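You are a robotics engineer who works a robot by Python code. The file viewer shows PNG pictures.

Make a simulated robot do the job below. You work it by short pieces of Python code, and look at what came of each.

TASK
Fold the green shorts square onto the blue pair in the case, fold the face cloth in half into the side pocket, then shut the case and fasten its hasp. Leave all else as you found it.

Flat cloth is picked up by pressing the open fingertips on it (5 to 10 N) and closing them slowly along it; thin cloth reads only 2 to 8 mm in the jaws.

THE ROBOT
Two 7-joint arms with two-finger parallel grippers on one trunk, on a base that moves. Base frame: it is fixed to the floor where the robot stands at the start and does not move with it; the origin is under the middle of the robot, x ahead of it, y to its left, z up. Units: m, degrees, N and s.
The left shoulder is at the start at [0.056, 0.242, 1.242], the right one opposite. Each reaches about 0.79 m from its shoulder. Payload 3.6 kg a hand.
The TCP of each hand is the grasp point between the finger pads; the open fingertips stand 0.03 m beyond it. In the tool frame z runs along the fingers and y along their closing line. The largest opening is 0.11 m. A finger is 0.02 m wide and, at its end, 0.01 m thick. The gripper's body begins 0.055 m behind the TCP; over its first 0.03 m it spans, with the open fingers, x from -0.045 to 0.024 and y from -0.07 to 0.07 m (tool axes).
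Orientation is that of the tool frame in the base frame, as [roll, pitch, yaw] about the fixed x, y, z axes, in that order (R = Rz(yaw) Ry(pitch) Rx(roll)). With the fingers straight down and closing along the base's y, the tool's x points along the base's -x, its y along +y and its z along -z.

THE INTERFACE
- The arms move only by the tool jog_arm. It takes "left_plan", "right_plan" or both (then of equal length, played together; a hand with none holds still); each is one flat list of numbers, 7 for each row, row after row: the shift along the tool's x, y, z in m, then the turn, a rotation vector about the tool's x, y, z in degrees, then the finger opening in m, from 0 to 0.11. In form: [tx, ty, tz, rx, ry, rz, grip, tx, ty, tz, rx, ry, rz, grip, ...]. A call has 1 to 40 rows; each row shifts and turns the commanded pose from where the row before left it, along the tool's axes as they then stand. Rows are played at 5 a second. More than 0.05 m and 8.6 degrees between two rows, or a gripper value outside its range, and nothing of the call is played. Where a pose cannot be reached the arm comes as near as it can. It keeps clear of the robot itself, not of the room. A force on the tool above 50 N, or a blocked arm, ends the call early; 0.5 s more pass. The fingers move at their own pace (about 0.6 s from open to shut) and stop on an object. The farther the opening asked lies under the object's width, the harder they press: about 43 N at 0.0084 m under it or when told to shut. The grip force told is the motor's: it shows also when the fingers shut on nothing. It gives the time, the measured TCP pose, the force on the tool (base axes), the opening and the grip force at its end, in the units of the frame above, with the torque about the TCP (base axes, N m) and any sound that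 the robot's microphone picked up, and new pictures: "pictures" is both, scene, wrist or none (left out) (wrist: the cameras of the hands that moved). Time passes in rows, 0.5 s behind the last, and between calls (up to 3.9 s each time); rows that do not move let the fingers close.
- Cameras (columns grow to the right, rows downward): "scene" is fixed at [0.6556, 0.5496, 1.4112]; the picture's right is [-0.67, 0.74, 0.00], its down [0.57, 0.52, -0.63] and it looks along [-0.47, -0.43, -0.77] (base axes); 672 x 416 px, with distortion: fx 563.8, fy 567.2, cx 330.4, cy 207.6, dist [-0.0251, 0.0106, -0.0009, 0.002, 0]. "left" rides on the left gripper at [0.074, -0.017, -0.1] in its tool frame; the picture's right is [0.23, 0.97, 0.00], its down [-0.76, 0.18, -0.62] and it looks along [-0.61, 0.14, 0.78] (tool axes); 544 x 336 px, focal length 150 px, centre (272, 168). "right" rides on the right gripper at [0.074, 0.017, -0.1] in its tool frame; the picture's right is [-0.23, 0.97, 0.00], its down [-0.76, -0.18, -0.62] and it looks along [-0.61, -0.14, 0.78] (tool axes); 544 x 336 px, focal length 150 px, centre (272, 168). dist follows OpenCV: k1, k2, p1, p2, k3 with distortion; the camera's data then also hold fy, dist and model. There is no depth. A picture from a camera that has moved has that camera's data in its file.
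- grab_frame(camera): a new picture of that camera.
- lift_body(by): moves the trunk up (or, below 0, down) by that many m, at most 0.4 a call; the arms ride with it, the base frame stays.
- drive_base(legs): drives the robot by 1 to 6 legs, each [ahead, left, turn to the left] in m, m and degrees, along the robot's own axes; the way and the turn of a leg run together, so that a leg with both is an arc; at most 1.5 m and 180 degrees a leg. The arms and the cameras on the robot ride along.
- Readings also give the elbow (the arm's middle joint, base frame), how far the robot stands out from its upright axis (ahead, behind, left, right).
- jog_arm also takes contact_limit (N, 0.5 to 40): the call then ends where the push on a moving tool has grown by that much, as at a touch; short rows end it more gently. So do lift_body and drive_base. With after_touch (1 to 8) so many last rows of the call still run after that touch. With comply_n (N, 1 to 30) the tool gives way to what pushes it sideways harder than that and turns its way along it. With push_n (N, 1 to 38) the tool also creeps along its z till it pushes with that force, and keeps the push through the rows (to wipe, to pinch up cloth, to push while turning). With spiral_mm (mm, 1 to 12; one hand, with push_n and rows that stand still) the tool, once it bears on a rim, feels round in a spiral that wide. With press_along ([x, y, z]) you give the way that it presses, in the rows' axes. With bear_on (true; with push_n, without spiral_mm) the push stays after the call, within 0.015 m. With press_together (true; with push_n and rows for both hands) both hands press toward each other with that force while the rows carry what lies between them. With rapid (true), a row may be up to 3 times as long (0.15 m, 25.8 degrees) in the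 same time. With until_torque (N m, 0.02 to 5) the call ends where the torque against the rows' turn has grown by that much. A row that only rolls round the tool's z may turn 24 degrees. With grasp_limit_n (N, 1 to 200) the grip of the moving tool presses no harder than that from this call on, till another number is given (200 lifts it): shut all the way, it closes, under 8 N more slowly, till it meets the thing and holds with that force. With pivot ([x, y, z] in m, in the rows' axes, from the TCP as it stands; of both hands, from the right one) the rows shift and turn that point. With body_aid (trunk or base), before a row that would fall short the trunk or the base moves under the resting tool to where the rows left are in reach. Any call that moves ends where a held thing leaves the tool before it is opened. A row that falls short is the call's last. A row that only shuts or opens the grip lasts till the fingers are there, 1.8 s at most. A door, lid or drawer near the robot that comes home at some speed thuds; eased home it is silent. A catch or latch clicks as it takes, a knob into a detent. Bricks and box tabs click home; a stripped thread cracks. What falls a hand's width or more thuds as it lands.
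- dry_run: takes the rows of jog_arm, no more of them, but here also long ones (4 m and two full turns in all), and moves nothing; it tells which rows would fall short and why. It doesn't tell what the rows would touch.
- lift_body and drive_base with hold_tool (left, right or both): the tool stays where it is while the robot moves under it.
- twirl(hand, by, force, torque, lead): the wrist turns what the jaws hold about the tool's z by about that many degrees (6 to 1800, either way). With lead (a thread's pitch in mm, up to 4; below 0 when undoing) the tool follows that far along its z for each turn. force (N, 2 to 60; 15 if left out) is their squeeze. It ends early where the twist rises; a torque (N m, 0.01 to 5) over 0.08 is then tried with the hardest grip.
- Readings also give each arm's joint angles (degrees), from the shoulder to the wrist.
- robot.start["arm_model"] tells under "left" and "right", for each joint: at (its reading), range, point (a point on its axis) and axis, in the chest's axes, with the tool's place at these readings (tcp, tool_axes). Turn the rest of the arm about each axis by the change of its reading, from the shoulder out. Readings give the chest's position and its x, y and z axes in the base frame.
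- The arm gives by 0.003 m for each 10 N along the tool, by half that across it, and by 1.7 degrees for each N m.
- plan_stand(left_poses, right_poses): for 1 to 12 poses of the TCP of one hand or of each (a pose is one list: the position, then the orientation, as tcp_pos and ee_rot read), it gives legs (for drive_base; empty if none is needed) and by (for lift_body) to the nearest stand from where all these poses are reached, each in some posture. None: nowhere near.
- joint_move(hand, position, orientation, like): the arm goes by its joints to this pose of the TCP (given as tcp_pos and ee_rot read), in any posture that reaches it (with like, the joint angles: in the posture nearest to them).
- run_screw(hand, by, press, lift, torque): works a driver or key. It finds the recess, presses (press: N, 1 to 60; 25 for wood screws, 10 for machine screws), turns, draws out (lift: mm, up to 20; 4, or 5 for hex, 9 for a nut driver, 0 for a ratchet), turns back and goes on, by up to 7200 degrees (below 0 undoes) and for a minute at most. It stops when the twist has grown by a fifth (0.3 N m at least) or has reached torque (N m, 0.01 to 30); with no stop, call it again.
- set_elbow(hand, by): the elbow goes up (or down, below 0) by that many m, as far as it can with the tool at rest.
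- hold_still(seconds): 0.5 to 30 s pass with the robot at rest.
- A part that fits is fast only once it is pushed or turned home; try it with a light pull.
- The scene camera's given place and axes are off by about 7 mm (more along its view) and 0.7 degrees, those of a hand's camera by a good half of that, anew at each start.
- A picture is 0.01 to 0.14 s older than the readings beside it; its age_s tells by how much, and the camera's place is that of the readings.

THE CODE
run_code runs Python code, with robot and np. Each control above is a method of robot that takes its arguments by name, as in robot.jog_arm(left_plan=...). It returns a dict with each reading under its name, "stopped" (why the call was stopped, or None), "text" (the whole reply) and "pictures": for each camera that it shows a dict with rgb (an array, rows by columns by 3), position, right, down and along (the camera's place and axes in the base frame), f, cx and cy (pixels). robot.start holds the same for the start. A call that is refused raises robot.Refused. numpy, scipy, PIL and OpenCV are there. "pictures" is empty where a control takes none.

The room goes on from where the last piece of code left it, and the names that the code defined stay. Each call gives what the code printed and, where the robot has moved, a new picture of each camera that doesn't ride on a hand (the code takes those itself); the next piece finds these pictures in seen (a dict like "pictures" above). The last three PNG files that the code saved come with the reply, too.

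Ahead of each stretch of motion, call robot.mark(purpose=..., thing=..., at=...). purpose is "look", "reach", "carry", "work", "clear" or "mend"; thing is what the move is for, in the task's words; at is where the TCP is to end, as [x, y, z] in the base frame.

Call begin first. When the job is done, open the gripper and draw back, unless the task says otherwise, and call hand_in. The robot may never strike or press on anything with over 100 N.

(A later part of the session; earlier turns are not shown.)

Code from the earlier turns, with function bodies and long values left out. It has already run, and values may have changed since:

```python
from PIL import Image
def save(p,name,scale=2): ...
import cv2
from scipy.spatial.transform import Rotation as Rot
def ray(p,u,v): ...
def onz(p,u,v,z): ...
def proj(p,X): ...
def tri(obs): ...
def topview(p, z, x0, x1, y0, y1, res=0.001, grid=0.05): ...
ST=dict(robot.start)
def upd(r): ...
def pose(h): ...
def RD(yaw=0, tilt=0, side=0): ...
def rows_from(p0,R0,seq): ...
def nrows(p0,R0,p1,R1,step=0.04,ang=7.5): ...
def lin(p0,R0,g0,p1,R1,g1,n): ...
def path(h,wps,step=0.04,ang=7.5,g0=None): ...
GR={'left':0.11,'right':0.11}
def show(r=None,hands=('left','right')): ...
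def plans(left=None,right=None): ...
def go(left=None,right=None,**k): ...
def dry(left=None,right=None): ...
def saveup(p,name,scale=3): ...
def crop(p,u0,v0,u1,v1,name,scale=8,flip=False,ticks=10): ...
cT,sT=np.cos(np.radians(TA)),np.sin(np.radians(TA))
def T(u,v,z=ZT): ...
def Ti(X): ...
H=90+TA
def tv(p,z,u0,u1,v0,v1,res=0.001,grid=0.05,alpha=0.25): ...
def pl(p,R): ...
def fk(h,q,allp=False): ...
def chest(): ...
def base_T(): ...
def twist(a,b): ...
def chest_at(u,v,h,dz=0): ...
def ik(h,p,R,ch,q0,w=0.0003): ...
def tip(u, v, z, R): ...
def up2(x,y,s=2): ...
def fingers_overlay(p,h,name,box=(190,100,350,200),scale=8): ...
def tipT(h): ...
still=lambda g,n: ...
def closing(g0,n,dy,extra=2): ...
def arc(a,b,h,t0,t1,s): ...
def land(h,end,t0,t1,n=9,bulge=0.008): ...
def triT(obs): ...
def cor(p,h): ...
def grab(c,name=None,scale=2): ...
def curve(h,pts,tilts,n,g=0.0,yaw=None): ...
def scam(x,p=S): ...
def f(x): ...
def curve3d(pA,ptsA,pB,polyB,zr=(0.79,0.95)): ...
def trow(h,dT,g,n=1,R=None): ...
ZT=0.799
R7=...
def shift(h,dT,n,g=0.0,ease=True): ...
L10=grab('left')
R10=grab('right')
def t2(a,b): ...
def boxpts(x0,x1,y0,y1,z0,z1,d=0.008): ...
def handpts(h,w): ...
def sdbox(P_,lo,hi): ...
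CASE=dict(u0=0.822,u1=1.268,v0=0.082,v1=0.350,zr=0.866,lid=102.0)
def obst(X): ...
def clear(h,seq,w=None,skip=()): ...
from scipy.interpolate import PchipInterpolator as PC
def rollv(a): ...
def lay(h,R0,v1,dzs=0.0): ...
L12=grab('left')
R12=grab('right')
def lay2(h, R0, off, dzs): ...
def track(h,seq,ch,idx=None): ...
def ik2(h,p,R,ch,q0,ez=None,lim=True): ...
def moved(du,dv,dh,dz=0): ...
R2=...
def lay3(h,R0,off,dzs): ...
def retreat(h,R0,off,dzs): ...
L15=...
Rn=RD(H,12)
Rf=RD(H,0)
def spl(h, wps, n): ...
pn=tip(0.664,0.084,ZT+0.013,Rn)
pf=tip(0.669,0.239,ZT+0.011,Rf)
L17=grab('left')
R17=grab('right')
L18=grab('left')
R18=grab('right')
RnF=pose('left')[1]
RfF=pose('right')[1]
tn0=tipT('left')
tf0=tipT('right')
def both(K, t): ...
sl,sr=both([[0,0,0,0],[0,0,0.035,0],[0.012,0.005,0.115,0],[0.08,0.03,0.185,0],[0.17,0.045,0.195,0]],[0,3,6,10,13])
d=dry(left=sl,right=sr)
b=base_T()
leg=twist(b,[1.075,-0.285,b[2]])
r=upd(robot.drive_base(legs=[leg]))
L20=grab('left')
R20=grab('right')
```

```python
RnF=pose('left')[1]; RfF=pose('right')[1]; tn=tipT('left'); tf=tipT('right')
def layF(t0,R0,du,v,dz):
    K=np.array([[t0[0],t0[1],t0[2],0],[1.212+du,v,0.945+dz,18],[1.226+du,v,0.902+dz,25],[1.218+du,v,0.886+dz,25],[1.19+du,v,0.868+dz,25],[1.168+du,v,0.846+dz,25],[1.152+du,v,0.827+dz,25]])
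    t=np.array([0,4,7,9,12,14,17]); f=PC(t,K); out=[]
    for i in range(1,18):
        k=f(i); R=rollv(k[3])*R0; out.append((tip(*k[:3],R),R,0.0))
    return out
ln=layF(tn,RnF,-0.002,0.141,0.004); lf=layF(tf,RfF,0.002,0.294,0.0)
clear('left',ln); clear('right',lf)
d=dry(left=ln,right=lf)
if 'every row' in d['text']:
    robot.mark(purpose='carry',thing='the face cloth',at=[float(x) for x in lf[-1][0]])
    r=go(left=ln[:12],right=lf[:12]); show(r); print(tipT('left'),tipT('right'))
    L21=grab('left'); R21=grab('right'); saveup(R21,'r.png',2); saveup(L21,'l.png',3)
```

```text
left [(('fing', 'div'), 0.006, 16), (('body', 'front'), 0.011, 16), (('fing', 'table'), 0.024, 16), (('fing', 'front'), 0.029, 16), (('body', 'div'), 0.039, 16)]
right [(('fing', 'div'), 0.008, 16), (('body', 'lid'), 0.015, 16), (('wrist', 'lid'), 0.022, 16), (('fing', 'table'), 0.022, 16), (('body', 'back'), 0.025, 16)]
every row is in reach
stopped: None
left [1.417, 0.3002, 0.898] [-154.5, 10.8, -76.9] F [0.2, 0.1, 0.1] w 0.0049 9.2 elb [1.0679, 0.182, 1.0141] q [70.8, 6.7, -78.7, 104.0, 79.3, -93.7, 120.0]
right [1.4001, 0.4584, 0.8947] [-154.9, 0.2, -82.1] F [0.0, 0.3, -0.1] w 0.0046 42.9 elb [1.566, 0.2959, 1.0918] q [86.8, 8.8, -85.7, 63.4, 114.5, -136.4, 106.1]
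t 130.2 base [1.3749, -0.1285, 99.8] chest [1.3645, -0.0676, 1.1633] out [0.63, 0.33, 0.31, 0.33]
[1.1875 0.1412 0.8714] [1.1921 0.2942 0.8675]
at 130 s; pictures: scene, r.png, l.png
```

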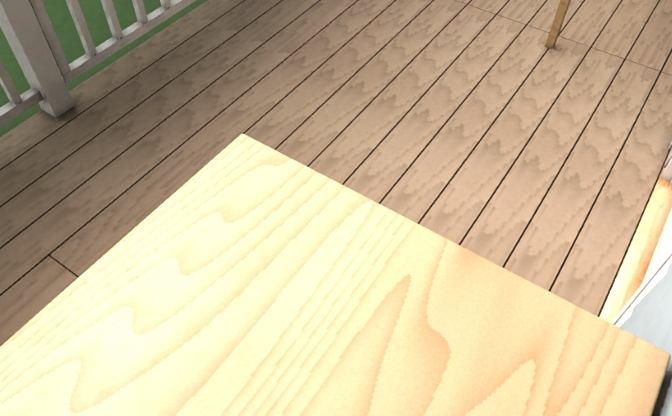

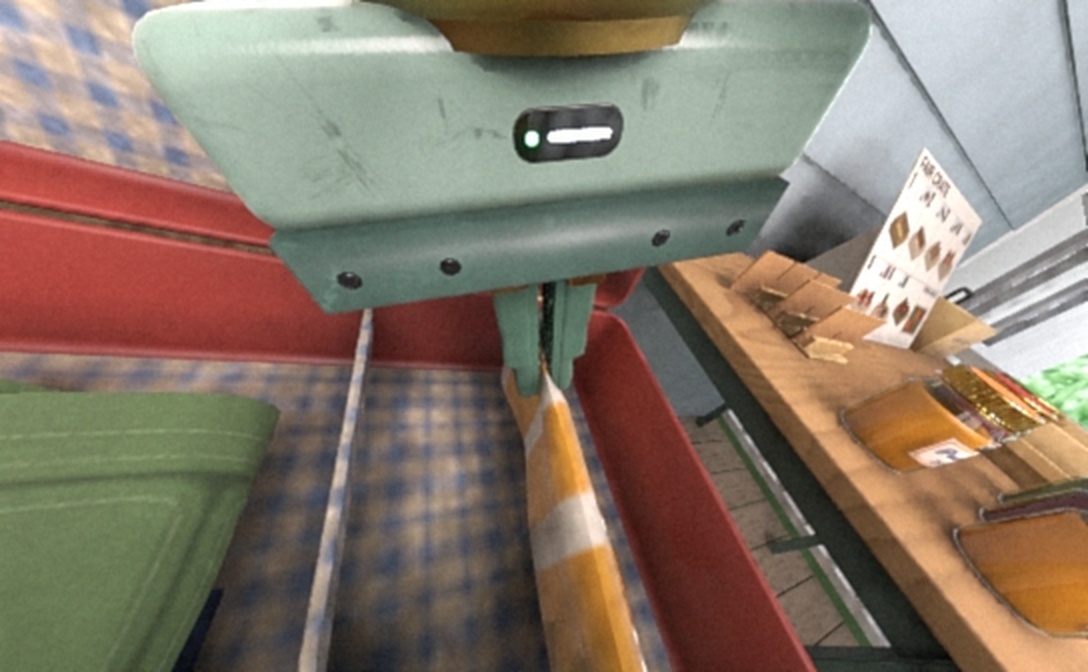

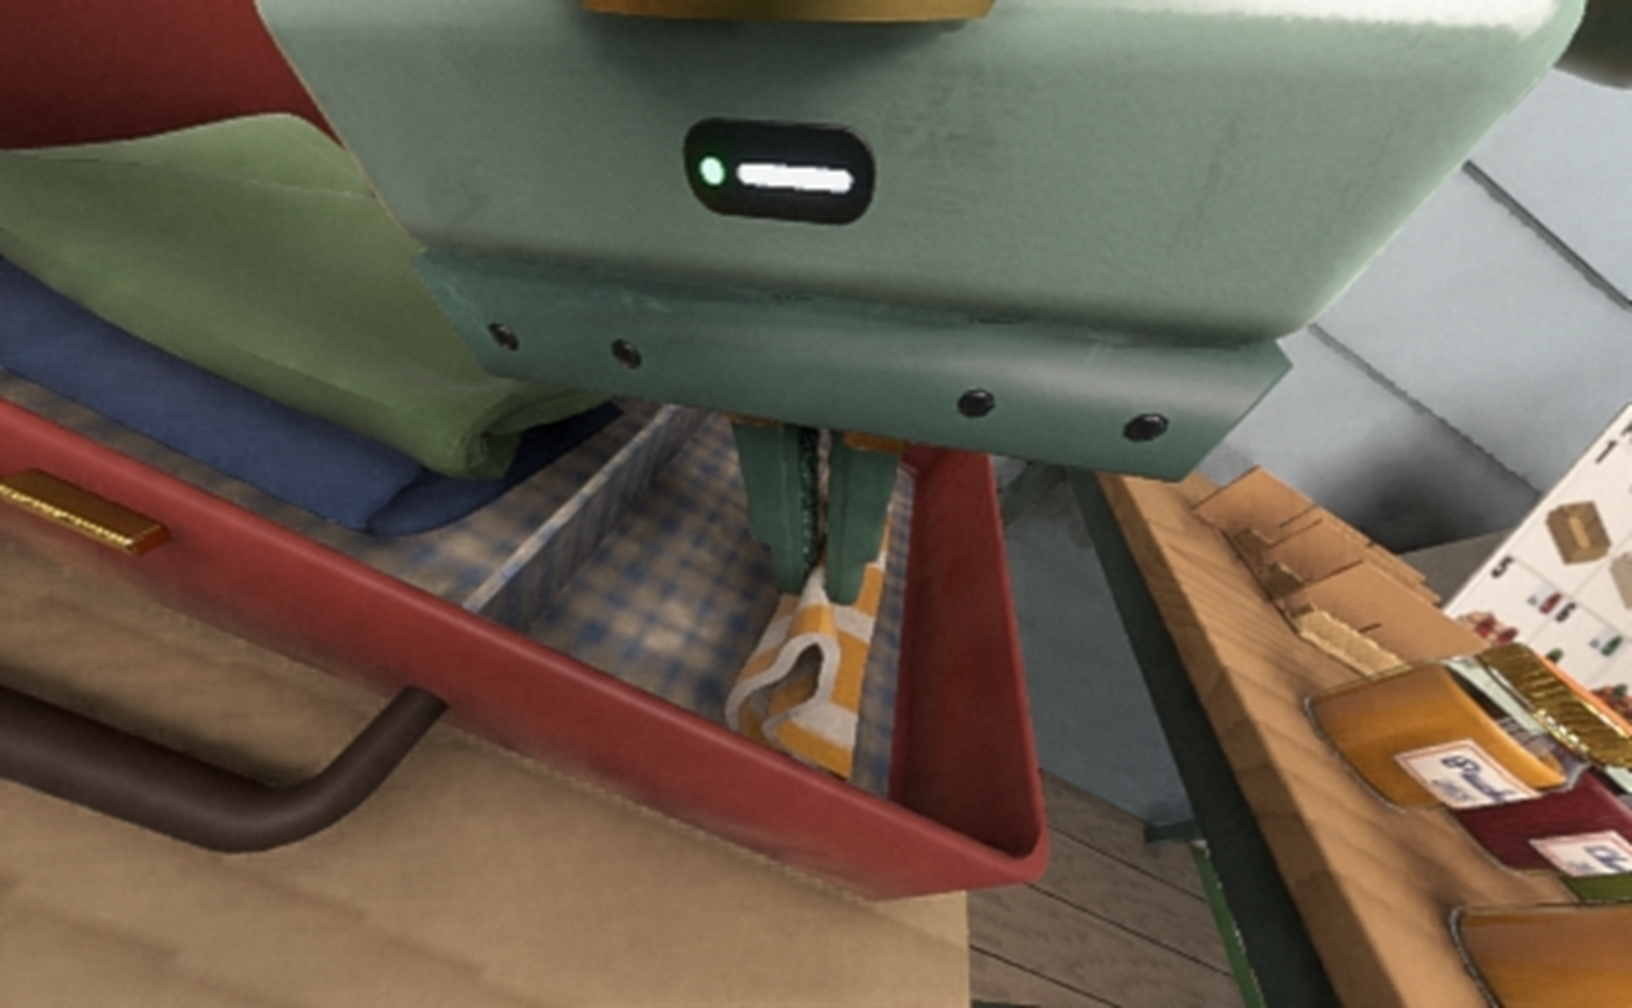

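```python
def layF2(t0,R0,du,v,dz):
    K=np.array([[t0[0],t0[1],t0[2],25,0],[1.171+du,v,0.846+dz,25,0],[1.157+du,v,0.828+dz,25,0]])
    t=np.array([0,2,5]); f=PC(t,K); out=[]
    for i in range(1,6):
        k=f(i); R=rollv(k[3])*R0; out.append((tip(*k[:3],R),R,0.0))
    return out
def relF(R0,du,v,dz):
    K=np.array([[1.157+du,v,0.828+dz,25,0.006],[1.163+du,v,0.831+dz,25,0.024],[1.150+du,v,0.856+dz,24,0.026],[1.14+du,v-0.005,0.895+dz,16,0.028],[1.135+du,v-0.03,0.96+dz,3,0.04]])
    t=np.array([0,3,6,8,12]); f=PC(t,K); out=[]
    for i in range(1,13):
        k=f(i); R=rollv(k[3])*R0; out.append((tip(*k[:3],R),R,k[4]))
    return out
ln=layF2(tipT('left'),RnF,-0.002,0.141,0.004); lf=layF2(tipT('right'),RfF,0.002,0.294,0.0)
rn=relF(RnF,-0.002,0.141,0.004); rf=relF(RfF,0.002,0.294,0.0)
clear('left',ln+rn); clear('right',lf+rf)
d=dry(left=ln+rn,right=lf+rf)
if 'every row' in d['text']:
    r=go(left=ln,right=lf); show(r); print(tipT('left'),tipT('right'))
    L21=grab('left'); saveup(L21,'c.png',2)
    if r['stopped'] is None:
        robot.mark(purpose='clear',thing='the face cloth',at=[float(x) for x in rf[-1][0]])
        r=go(left=rn,right=rf); show(r)
    L22=grab('left'); R22=grab('right'); saveup(L22,'l.png',3)
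    Image.fromarray(np.hstack([tv(p,0.81,0.8,1.35,0.0,0.45,0.0008,grid=0.05) for p in (L22,R22)])).save('top2.png')
```

```text
left [(('fing', 'div'), 0.009, 9), (('body', 'front'), 0.011, 4), (('fing', 'table'), 0.024, 6), (('fing', 'front'), 0.029, 6), (('body', 'div'), 0.036, 5)]
right [(('fing', 'div'), 0.01, 9), (('body', 'lid'), 0.016, 4), (('fing', 'table'), 0.022, 6), (('wrist', 'lid'), 0.022, 4), (('body', 'back'), 0.026, 4)]
every row is in reach
stopped: None
left [1.3844, 0.2956, 0.8582] [-154.5, 10.8, -77.3] F [0.2, -0.1, 0.3] w 0.0049 8.7 elb [1.038, 0.16, 0.9909] q [65.9, 12.9, -79.6, 106.1, 74.4, -88.8, 114.3]
right [1.3677, 0.4539, 0.8557] [-154.9, -0.2, -81.7] F [-0.3, 0.4, -0.1] w 0.0046 43.3 elb [1.5261, 0.283, 1.07] q [82.6, 1.1, -85.1, 52.9, 105.9, -130.2, 99.7]
t 131.8 base [1.3749, -0.1286, 99.8] chest [1.3646, -0.0677, 1.1633] out [0.63, 0.33, 0.34, 0.3]
[1.1547 0.1409 0.8316] [1.1594 0.2939 0.8285]
stopped: None
left [1.3795, 0.265, 0.9941] [-177.1, 12.1, -81.6] F [0.1, -0.1, 0.2] w 0.0399 0.1 elb [1.088, 0.2211, 1.1528] q [98.0, 2.0, -84.7, 107.2, 116.8, -117.3, 141.6]
right [1.3612, 0.4223, 0.9894] [-176.8, 0.2, -81.9] F [0.0, 0.1, 0.1] w 0.0403 0.2 elb [1.6112, 0.3041, 1.1269] q [92.2, 16.9, -74.8, 80.9, 127.0, -131.6, 111.4]
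t 135.2 base [1.3749, -0.1286, 99.8] chest [1.3646, -0.0675, 1.1628] out [0.6, 0.33, 0.3, 0.38]
at 135 s; pictures: scene, c.png, l.png, top2.png
```

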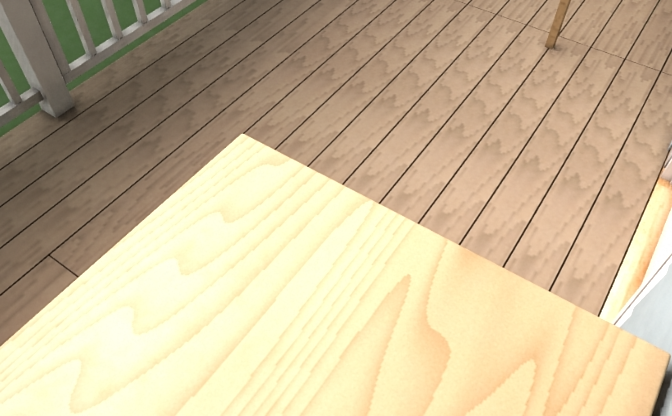

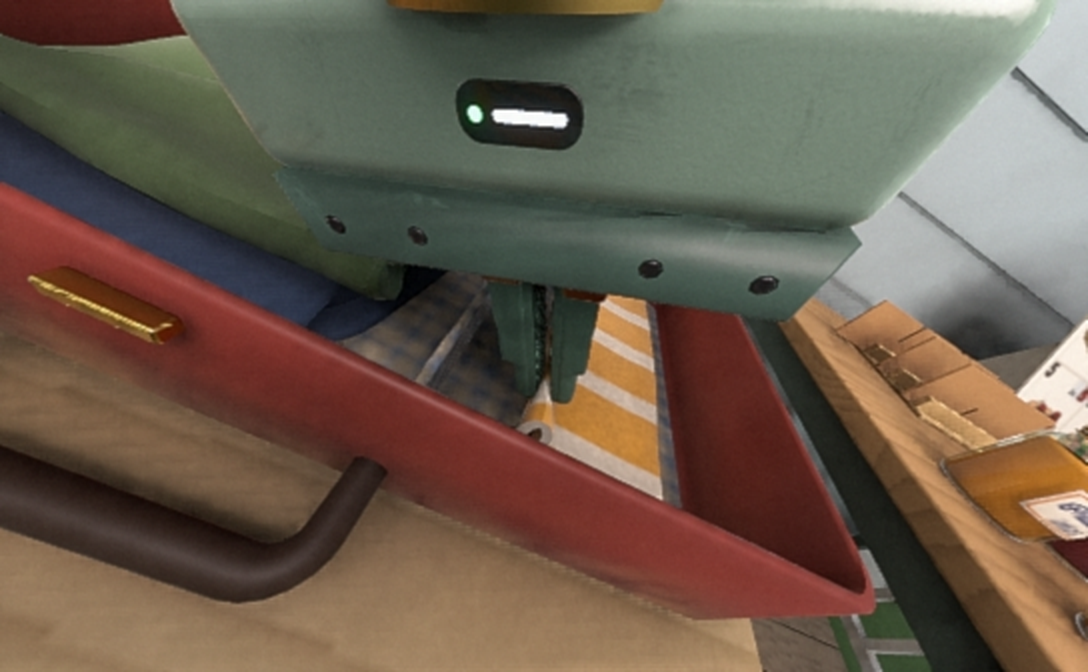

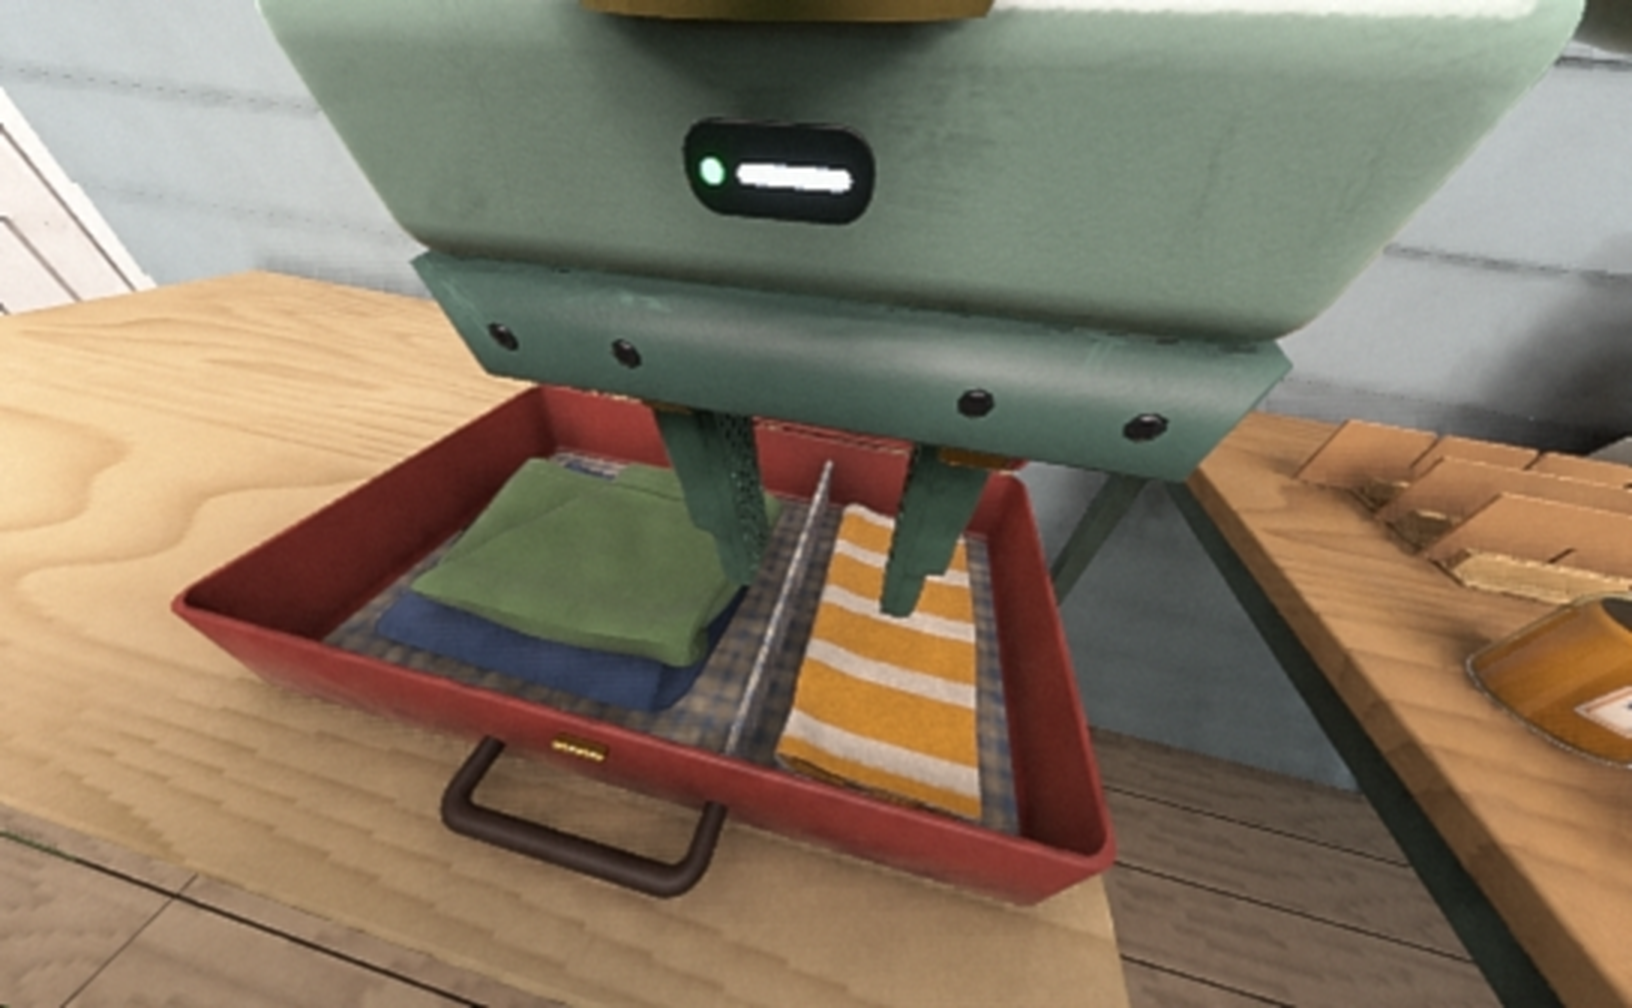

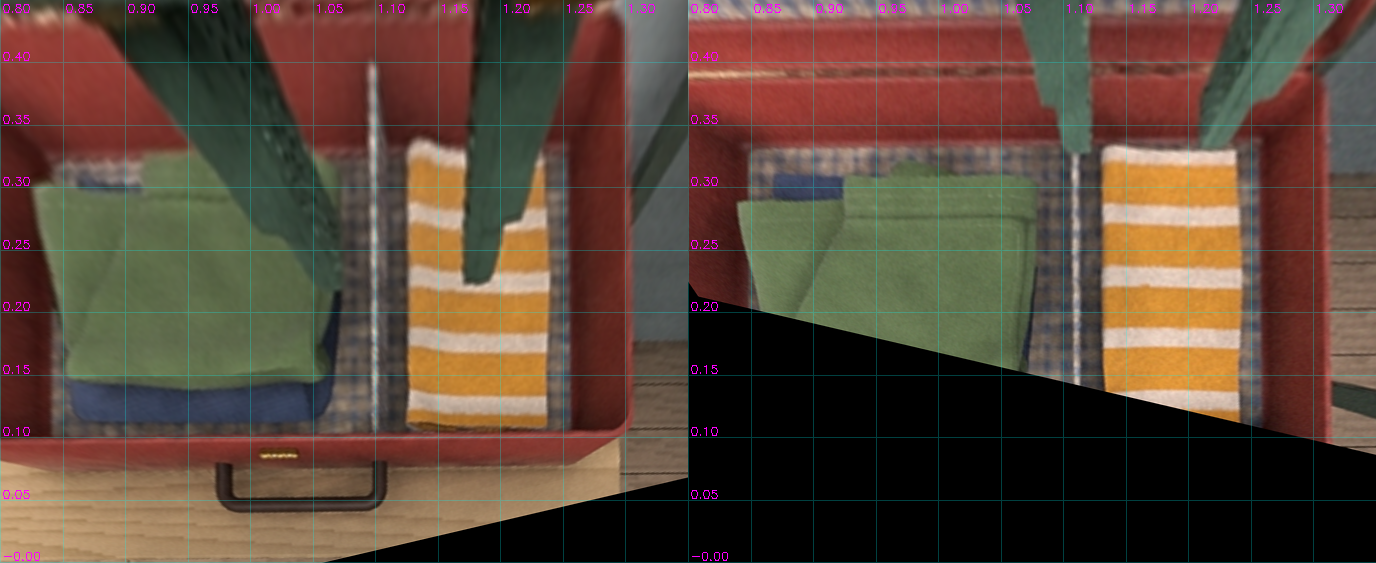

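```python
crop(R7,30,160,190,290,'r.png',scale=8,flip=True)
crop(R2,205,160,255,205,'c.png',scale=14,flip=True)
saveup(R22,'l.png',2)
for n,a,b in [('lid TR',(L10,*up2(1362,302,3)),(R10,*up2(1415,26,3)))]:
    print(n,triT([a,b,(R12,*up2(864,140)),(L12,*up2(1312,403,3))]))
print('rim BR',triT([(L20,*up2(1000,514,3)),(R20,*up2(945,555,3))]),'rim BL',triT([(L20,*up2(524,441,3)),(R20,*up2(165,722,3))]))
print('rim FL',triT([(L20,*up2(170,693,3)),(L22,*up2(173,604,3)),(L10,*up2(366,975,3))]),'rim FR',triT([(L20,*up2(1060,945,3)),(L22,*up2(1114,865,3)),(L21,*up2(872,608)),(R10,*up2(1482,925,3))]))
print('lug L',triT([(L20,*up2(517,825,3)),(L22,*up2(553,743,3)),(L21,*up2(29,280)),(L15,*up2(1113,742,3))]))
print('lug R',triT([(L20,*up2(562,838,3)),(L22,*up2(602,757,3)),(L21,*up2(160,338))]))
print('handle L',triT([(L20,*up2(430,895,3)),(L22,*up2(456,818,3)),(L15,*up2(1103,892,3))]),'handle root R',triT([(L20,*up2(677,878,3)),(L22,*up2(714,806,3)),(L21,*up2(370,462))]))
```

```text
Traceback (most recent call last):
  File "code68", line 3, in <module>
    crop(R2,205,160,255,205,'c.png',scale=14,flip=True)
    ~~~~^^^^^^^^^^^^^^^^^^^^^^^^^^^^^^^^^^^^^^^^^^^^^^^
  File "code7", line 3, in crop
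    a=p['rgb'][v0:v1,u0:u1]
      ~^^^^^^^
TypeError: Single rotation is not subscriptable.
at 135 s; pictures: r.png
```

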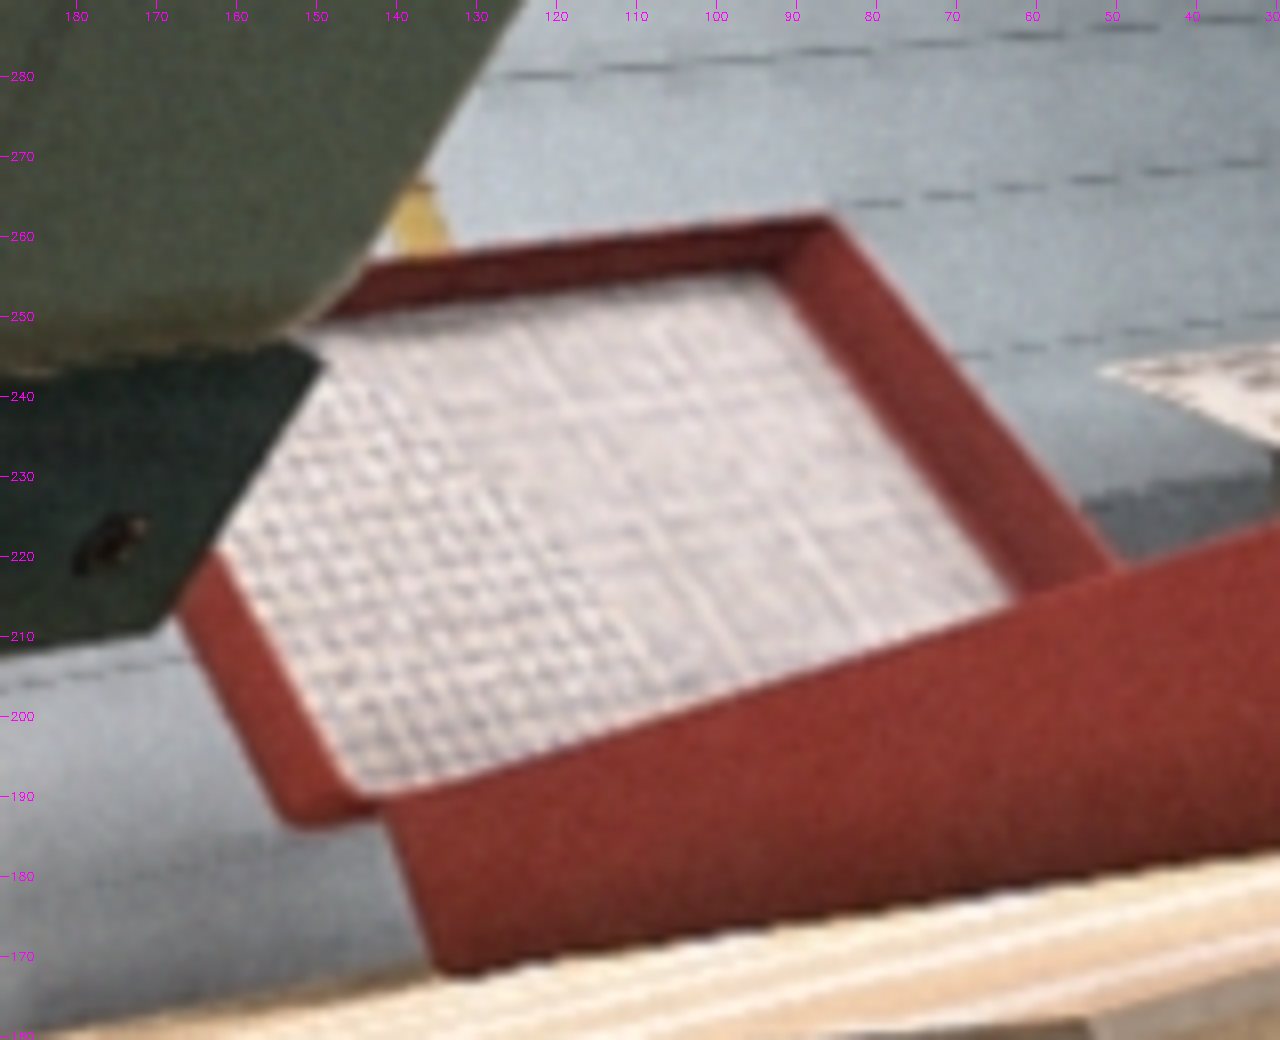

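```python
print('lid TR',triT([(L10,*up2(1362,302,3)),(R10,*up2(1415,26,3)),(R12,*up2(864,140)),(L12,*up2(1312,403,3))]))
print('rim BR',triT([(L20,*up2(1000,514,3)),(R20,*up2(945,555,3))]),'rim BL',triT([(L20,*up2(524,441,3)),(R20,*up2(165,722,3))]))
print('rim FL',triT([(L20,*up2(170,693,3)),(L22,*up2(173,604,3)),(L10,*up2(366,975,3))]),'rim FR',triT([(L20,*up2(1060,945,3)),(L22,*up2(1114,865,3)),(L21,*up2(872,608)),(R10,*up2(1482,925,3))]))
print('lug L',triT([(L20,*up2(517,825,3)),(L22,*up2(553,743,3)),(L21,*up2(29,280)),(L15,*up2(1113,742,3))]))
print('lug R',triT([(L20,*up2(562,838,3)),(L22,*up2(602,757,3)),(L21,*up2(160,338))]))
print('handle L',triT([(L20,*up2(430,895,3)),(L22,*up2(456,818,3)),(L15,*up2(1103,892,3))]),'handle root R',triT([(L20,*up2(677,878,3)),(L22,*up2(714,806,3)),(L21,*up2(370,462))]))
def onu(p,a,b,u):
    o,d=ray(p,a,b); O=Ti(o); D=Ti(o+d)-O; return O+D*(u-O[0])/D[0]
print('hasp tip',onu(R7,137.5,267,1.045),'hasp at rim',onu(R7,136,258,1.045),'lid TR',onu(R7,85,263,1.268),'lid BL back',onu(R7,154,187,0.822),'lid BL rim',onu(R7,143,189,0.822))
```

```text
lid TR (array([1.2594, 0.4015, 1.1325]), [0.0022, 0.002, 0.0035, 0.0024])
rim BR (array([1.2654, 0.3454, 0.8726]), [0.0011, 0.0011]) rim BL (array([0.8161, 0.3469, 0.8588]), [0.0012, 0.0012])
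rim FL (array([0.8257, 0.0794, 0.8683]), [0.0006, 0.0004, 0.0007]) rim FR (array([1.2671, 0.0859, 0.8688]), [0.0011, 0.0005, 0.0021, 0.0033])
lug L (array([1.0351, 0.0722, 0.8618]), [0.0004, 0.0008, 0.0005, 0.0002])
lug R (array([1.0561, 0.0736, 0.8577]), [0.0006, 0.0005, 0.001])
handle L (array([0.9947, 0.0444, 0.8228]), [0.0004, 0.0008, 0.0011]) handle root R (array([1.1068, 0.0749, 0.8357]), [0.0007, 0.0013, 0.0011])
hasp tip [1.045  0.4217 1.191 ] hasp at rim [1.045  0.4271 1.1546] lid TR [1.268  0.4087 1.1397] lid BL back [0.822  0.3865 0.8781] lid BL rim [0.822  0.3496 0.8738]
at 135 s; pictures: none, as the robot has not moved
```

```python
HV,HZ=0.350,0.869
CASE.update(zr=0.869,lid=101.0)
def lidpt(a,s,n):
    a=np.radians(a); return np.array([HV-s*np.cos(a)+n*np.sin(a),HZ+s*np.sin(a)+n*np.cos(a)])
uaxis=np.array([cT,sT,0.0])
def RC(t): return Rot.from_rotvec(uaxis*np.radians(t))*RD(H-90,0)   # jaws close in the v-z plane, camera on the left
print(Ti(RC(35).apply([0,0,1])+T(0,0,0)),Ti(RC(35).apply([0,1,0])+T(0,0,0)),Ti(RC(35).apply([1,0,0])+T(0,0,0)))
t=np.radians(35); fdir=np.array([np.sin(t),-np.cos(t)]); cdir=np.array([np.cos(t),np.sin(t)])
A=lidpt(101,0.27,0); B=lidpt(101,0.27,0.037)
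cc=(A@cdir+B@cdir)/2; ff=B@fdir+0.024
cage=cc*cdir+ff*fdir; pre=cage-0.085*fdir; print(A,B,cage,pre)
pc=tip(0.965,*cage,RC(35)); pp=tip(0.965,*pre,RC(35))
Rv=RD(H+55,50); pv=tip(1.32,0.17,1.03,Rv)
sl=spl('left',[(tip(1.04,0.14,1.05,RC(12))*1.0,RD(H-35,8),0.06,6),(pp,RC(35),0.07,15)],15)
sr=spl('right',[(tip(1.24,0.24,1.00,RD(H+20,20)),RD(H+20,20),0.03,6),(pv,Rv,0.0,15)],15)
clear('left',sl); clear('right',sr)
dry(left=sl+lin(pp,RC(35),0.07,pc,RC(35),0.06,4),right=sr)
for dv in (-0.12,-0.16):
  for u,v,z,tt in [(1.045,0.07,0.897,55),(0.965,0.10,0.907,80),(1.045,0.065,0.87,55)]:
    q,e,pts=ik2('left',tip(u,v,z,RC(tt)),RC(tt),moved(0,dv,0),[70,10,-80,110,60,-85,15],1.03); print(dv,u,v,tt,q.round(0),round(e,4),Ti(pts[5]).round(2))
```

```text
[ 0.      0.5736 -0.8192] [0.     0.8192 0.5736] [-1.  0.  0.]
[0.4015 1.134 ] [0.4378 1.127 ] [0.4411 1.0999] [0.3923 1.1696]
left [(('fing', 'lid'), 0.041, 14), (('fing', 'front'), 0.109, 0), (('body', 'lid'), 0.119, 14), (('fing', 'div'), 0.125, 0), (('cam', 'lid'), 0.146, 14)]
right [(('body', 'lid'), 0.081, 0), (('wrist', 'lid'), 0.09, 0), (('fing', 'lid'), 0.095, 0), (('fing', 'div'), 0.115, 0), (('fing', 'right'), 0.118, 2)]
every row is in reach
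-0.12 1.045 0.07 55 [  75.   17.  -97.  123.   56. -131.   55.] 0.0 [ 1.05 -0.11  1.02]
-0.12 0.965 0.1 80 [  75.   30. -112.  124.   16. -122.   57.] 0.0 [ 0.97 -0.12  0.95]
-0.12 1.045 0.065 55 [  76.   16. -103.  121.   52. -127.   58.] 0.0 [ 1.05 -0.12  1.  ]
-0.16 1.045 0.07 55 [  75.   18.  -93.  117.   50. -120.   44.] 0.0 [ 1.05 -0.11  1.02]
-0.16 0.965 0.1 80 [  74.   31. -106.  118.   11. -110.   50.] 0.0 [ 0.97 -0.12  0.95]
-0.16 1.045 0.065 55 [  75.   17.  -99.  115.   47. -117.   47.] 0.0 [ 1.05 -0.12  1.  ]
at 135 s; pictures: scene
```

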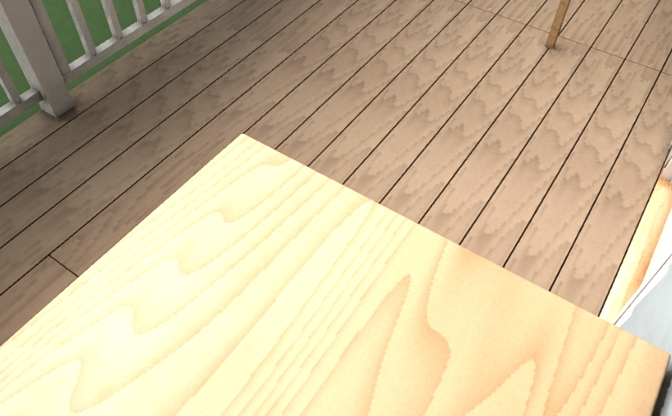

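```python
robot.mark(purpose='reach',thing='the lid of the case',at=[float(x) for x in pc])
r=go(left=sl,right=sr); show(r); print(tipT('left'),tipT('right'))
L23=grab('left'); R23=grab('right'); saveup(L23,'l.png',3); saveup(R23,'r.png',3)
```

```text
stopped: None
left [1.1769, 0.511, 1.1941] [145.7, -0.4, -172.4] F [0.1, -0.2, 0.2] w 0.07 0.1 elb [1.0509, 0.2143, 1.1858] q [100.9, 7.7, -49.9, 66.3, 91.4, -128.3, -4.9]
right [1.576, 0.3426, 1.0483] [179.7, 50.1, -27.9] F [-0.6, -0.6, 0.5] w 0.0 33.1 elb [1.8739, 0.0799, 1.037] q [15.3, 65.1, 11.0, 131.1, 116.9, -82.7, 9.8]
t 138.7 base [1.3749, -0.1285, 99.8] chest [1.3646, -0.0678, 1.1635] out [0.72, 0.33, 0.34, 0.6]
[0.9649 0.3926 1.1693] [1.3196 0.1692 1.0291]
at 139 s; pictures: scene, l.png, r.png
```

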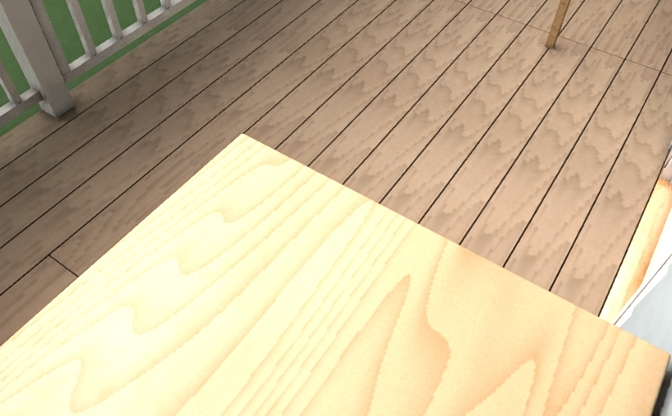

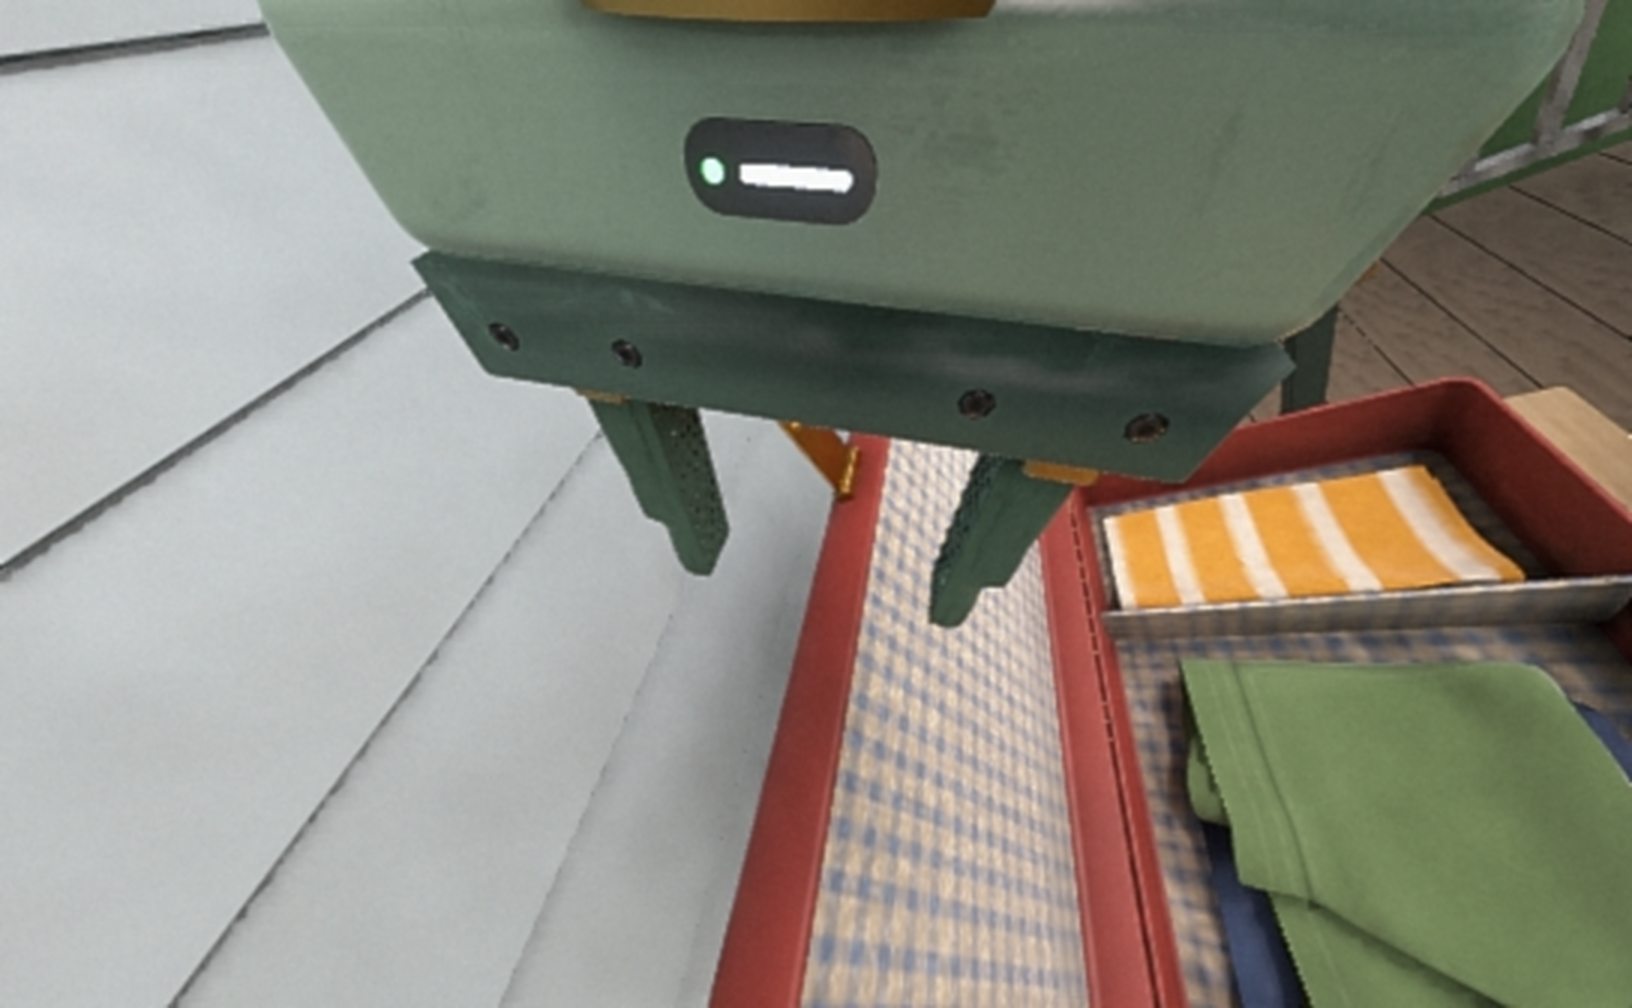

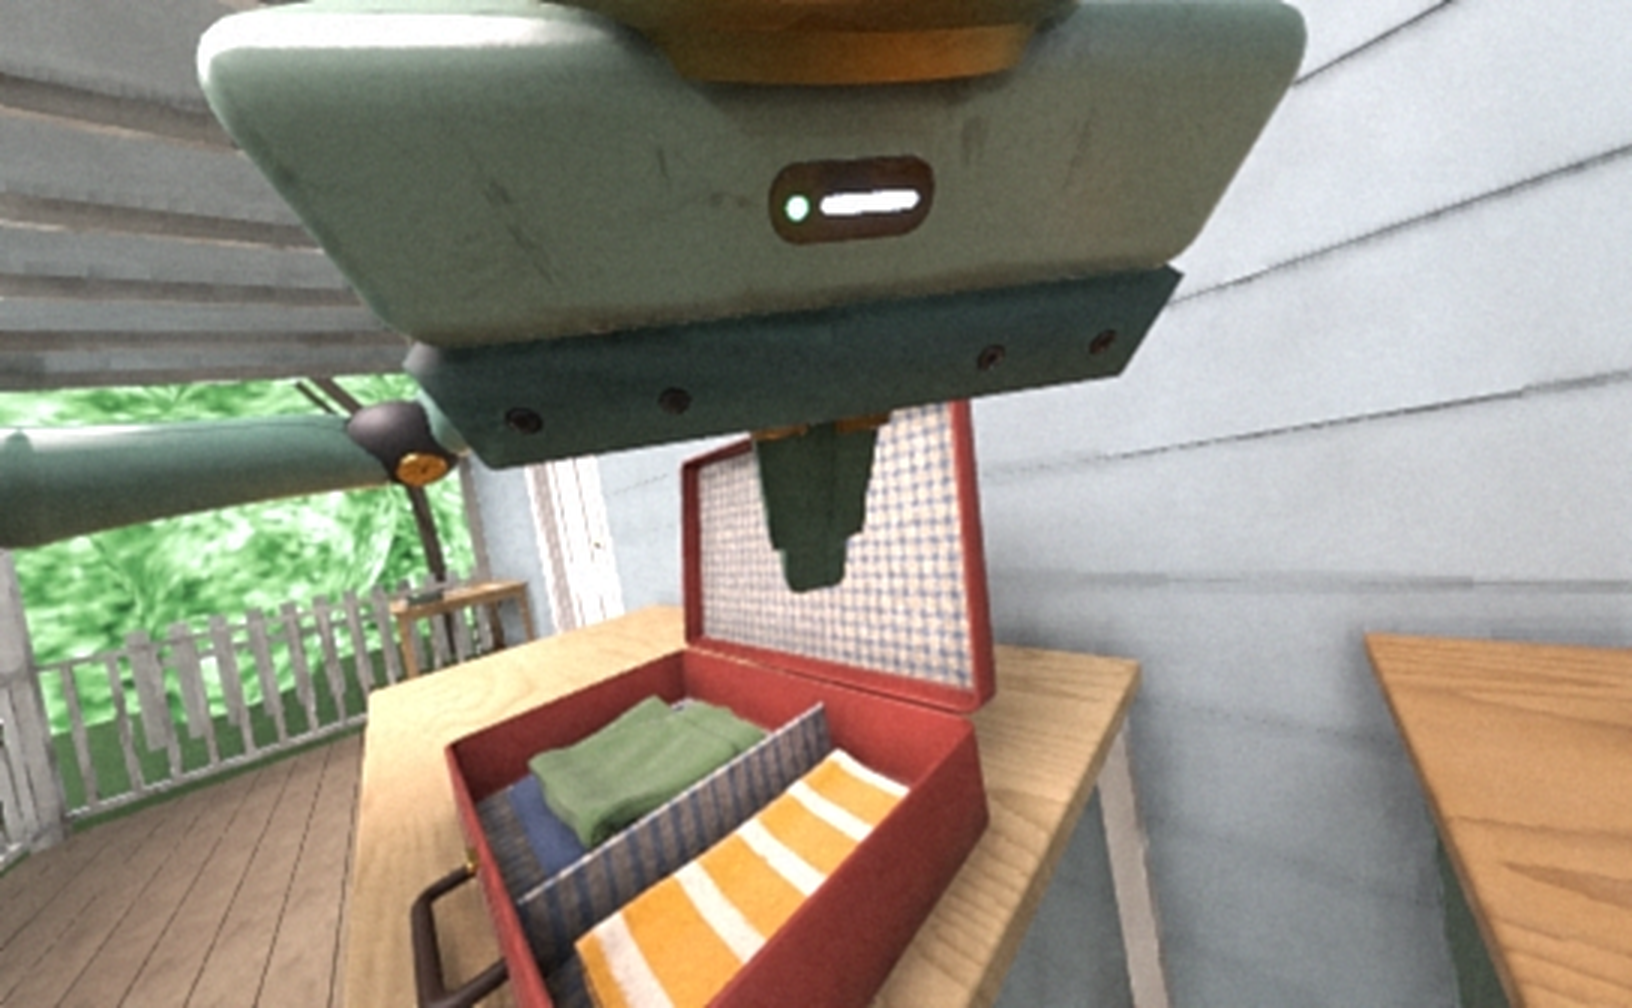

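```python
def overlay(p,lines,name,scale=3,box=None):
    im=np.array(Image.fromarray(p['rgb']).resize((544*scale,336*scale),Image.BICUBIC))
    for pts,col in lines:
        pts=np.array(pts); dense=np.concatenate([np.linspace(pts[i],pts[i+1],30) for i in range(len(pts)-1)])
        uv=proj(p,np.array([T(*q) for q in dense])); ok=uv[:,0]>-5e3
        cv2.polylines(im,[((uv[ok]+0.5)*scale).astype(np.int32)],False,col,1)
    im=im[::-1,::-1]
    if box: im=im[box[1]:box[3],box[0]:box[2]]
    Image.fromarray(np.ascontiguousarray(im)).save(name)
def lidlines(a,th=0.037):
    out=[]
    for n,col in ((0,(0,255,0)),(th,(0,255,255))):
        p0=lidpt(a,0,n); p1=lidpt(a,0.27,n)
        out.append(([[0.822,*p0],[0.822,*p1],[1.268,*p1],[1.268,*p0],[0.822,*p0]],col))
    return out
overlay(L23,lidlines(101),'l.png'); overlay(R23,lidlines(101),'r.png')
print('hasp root',onu(L23,*up2(845,495,3),1.032),onu(L23,*up2(853,450,3),1.058),'plate',onu(L23,*up2(780,423,3),1.032))
crop(L23,245,160,300,205,'c.png',scale=16,flip=True)
```

```text
hasp root [1.032  0.4172 1.1378] [1.058  0.4149 1.1426] plate [1.032  0.4193 1.1883]
at 139 s; pictures: l.png, r.png, c.png
```

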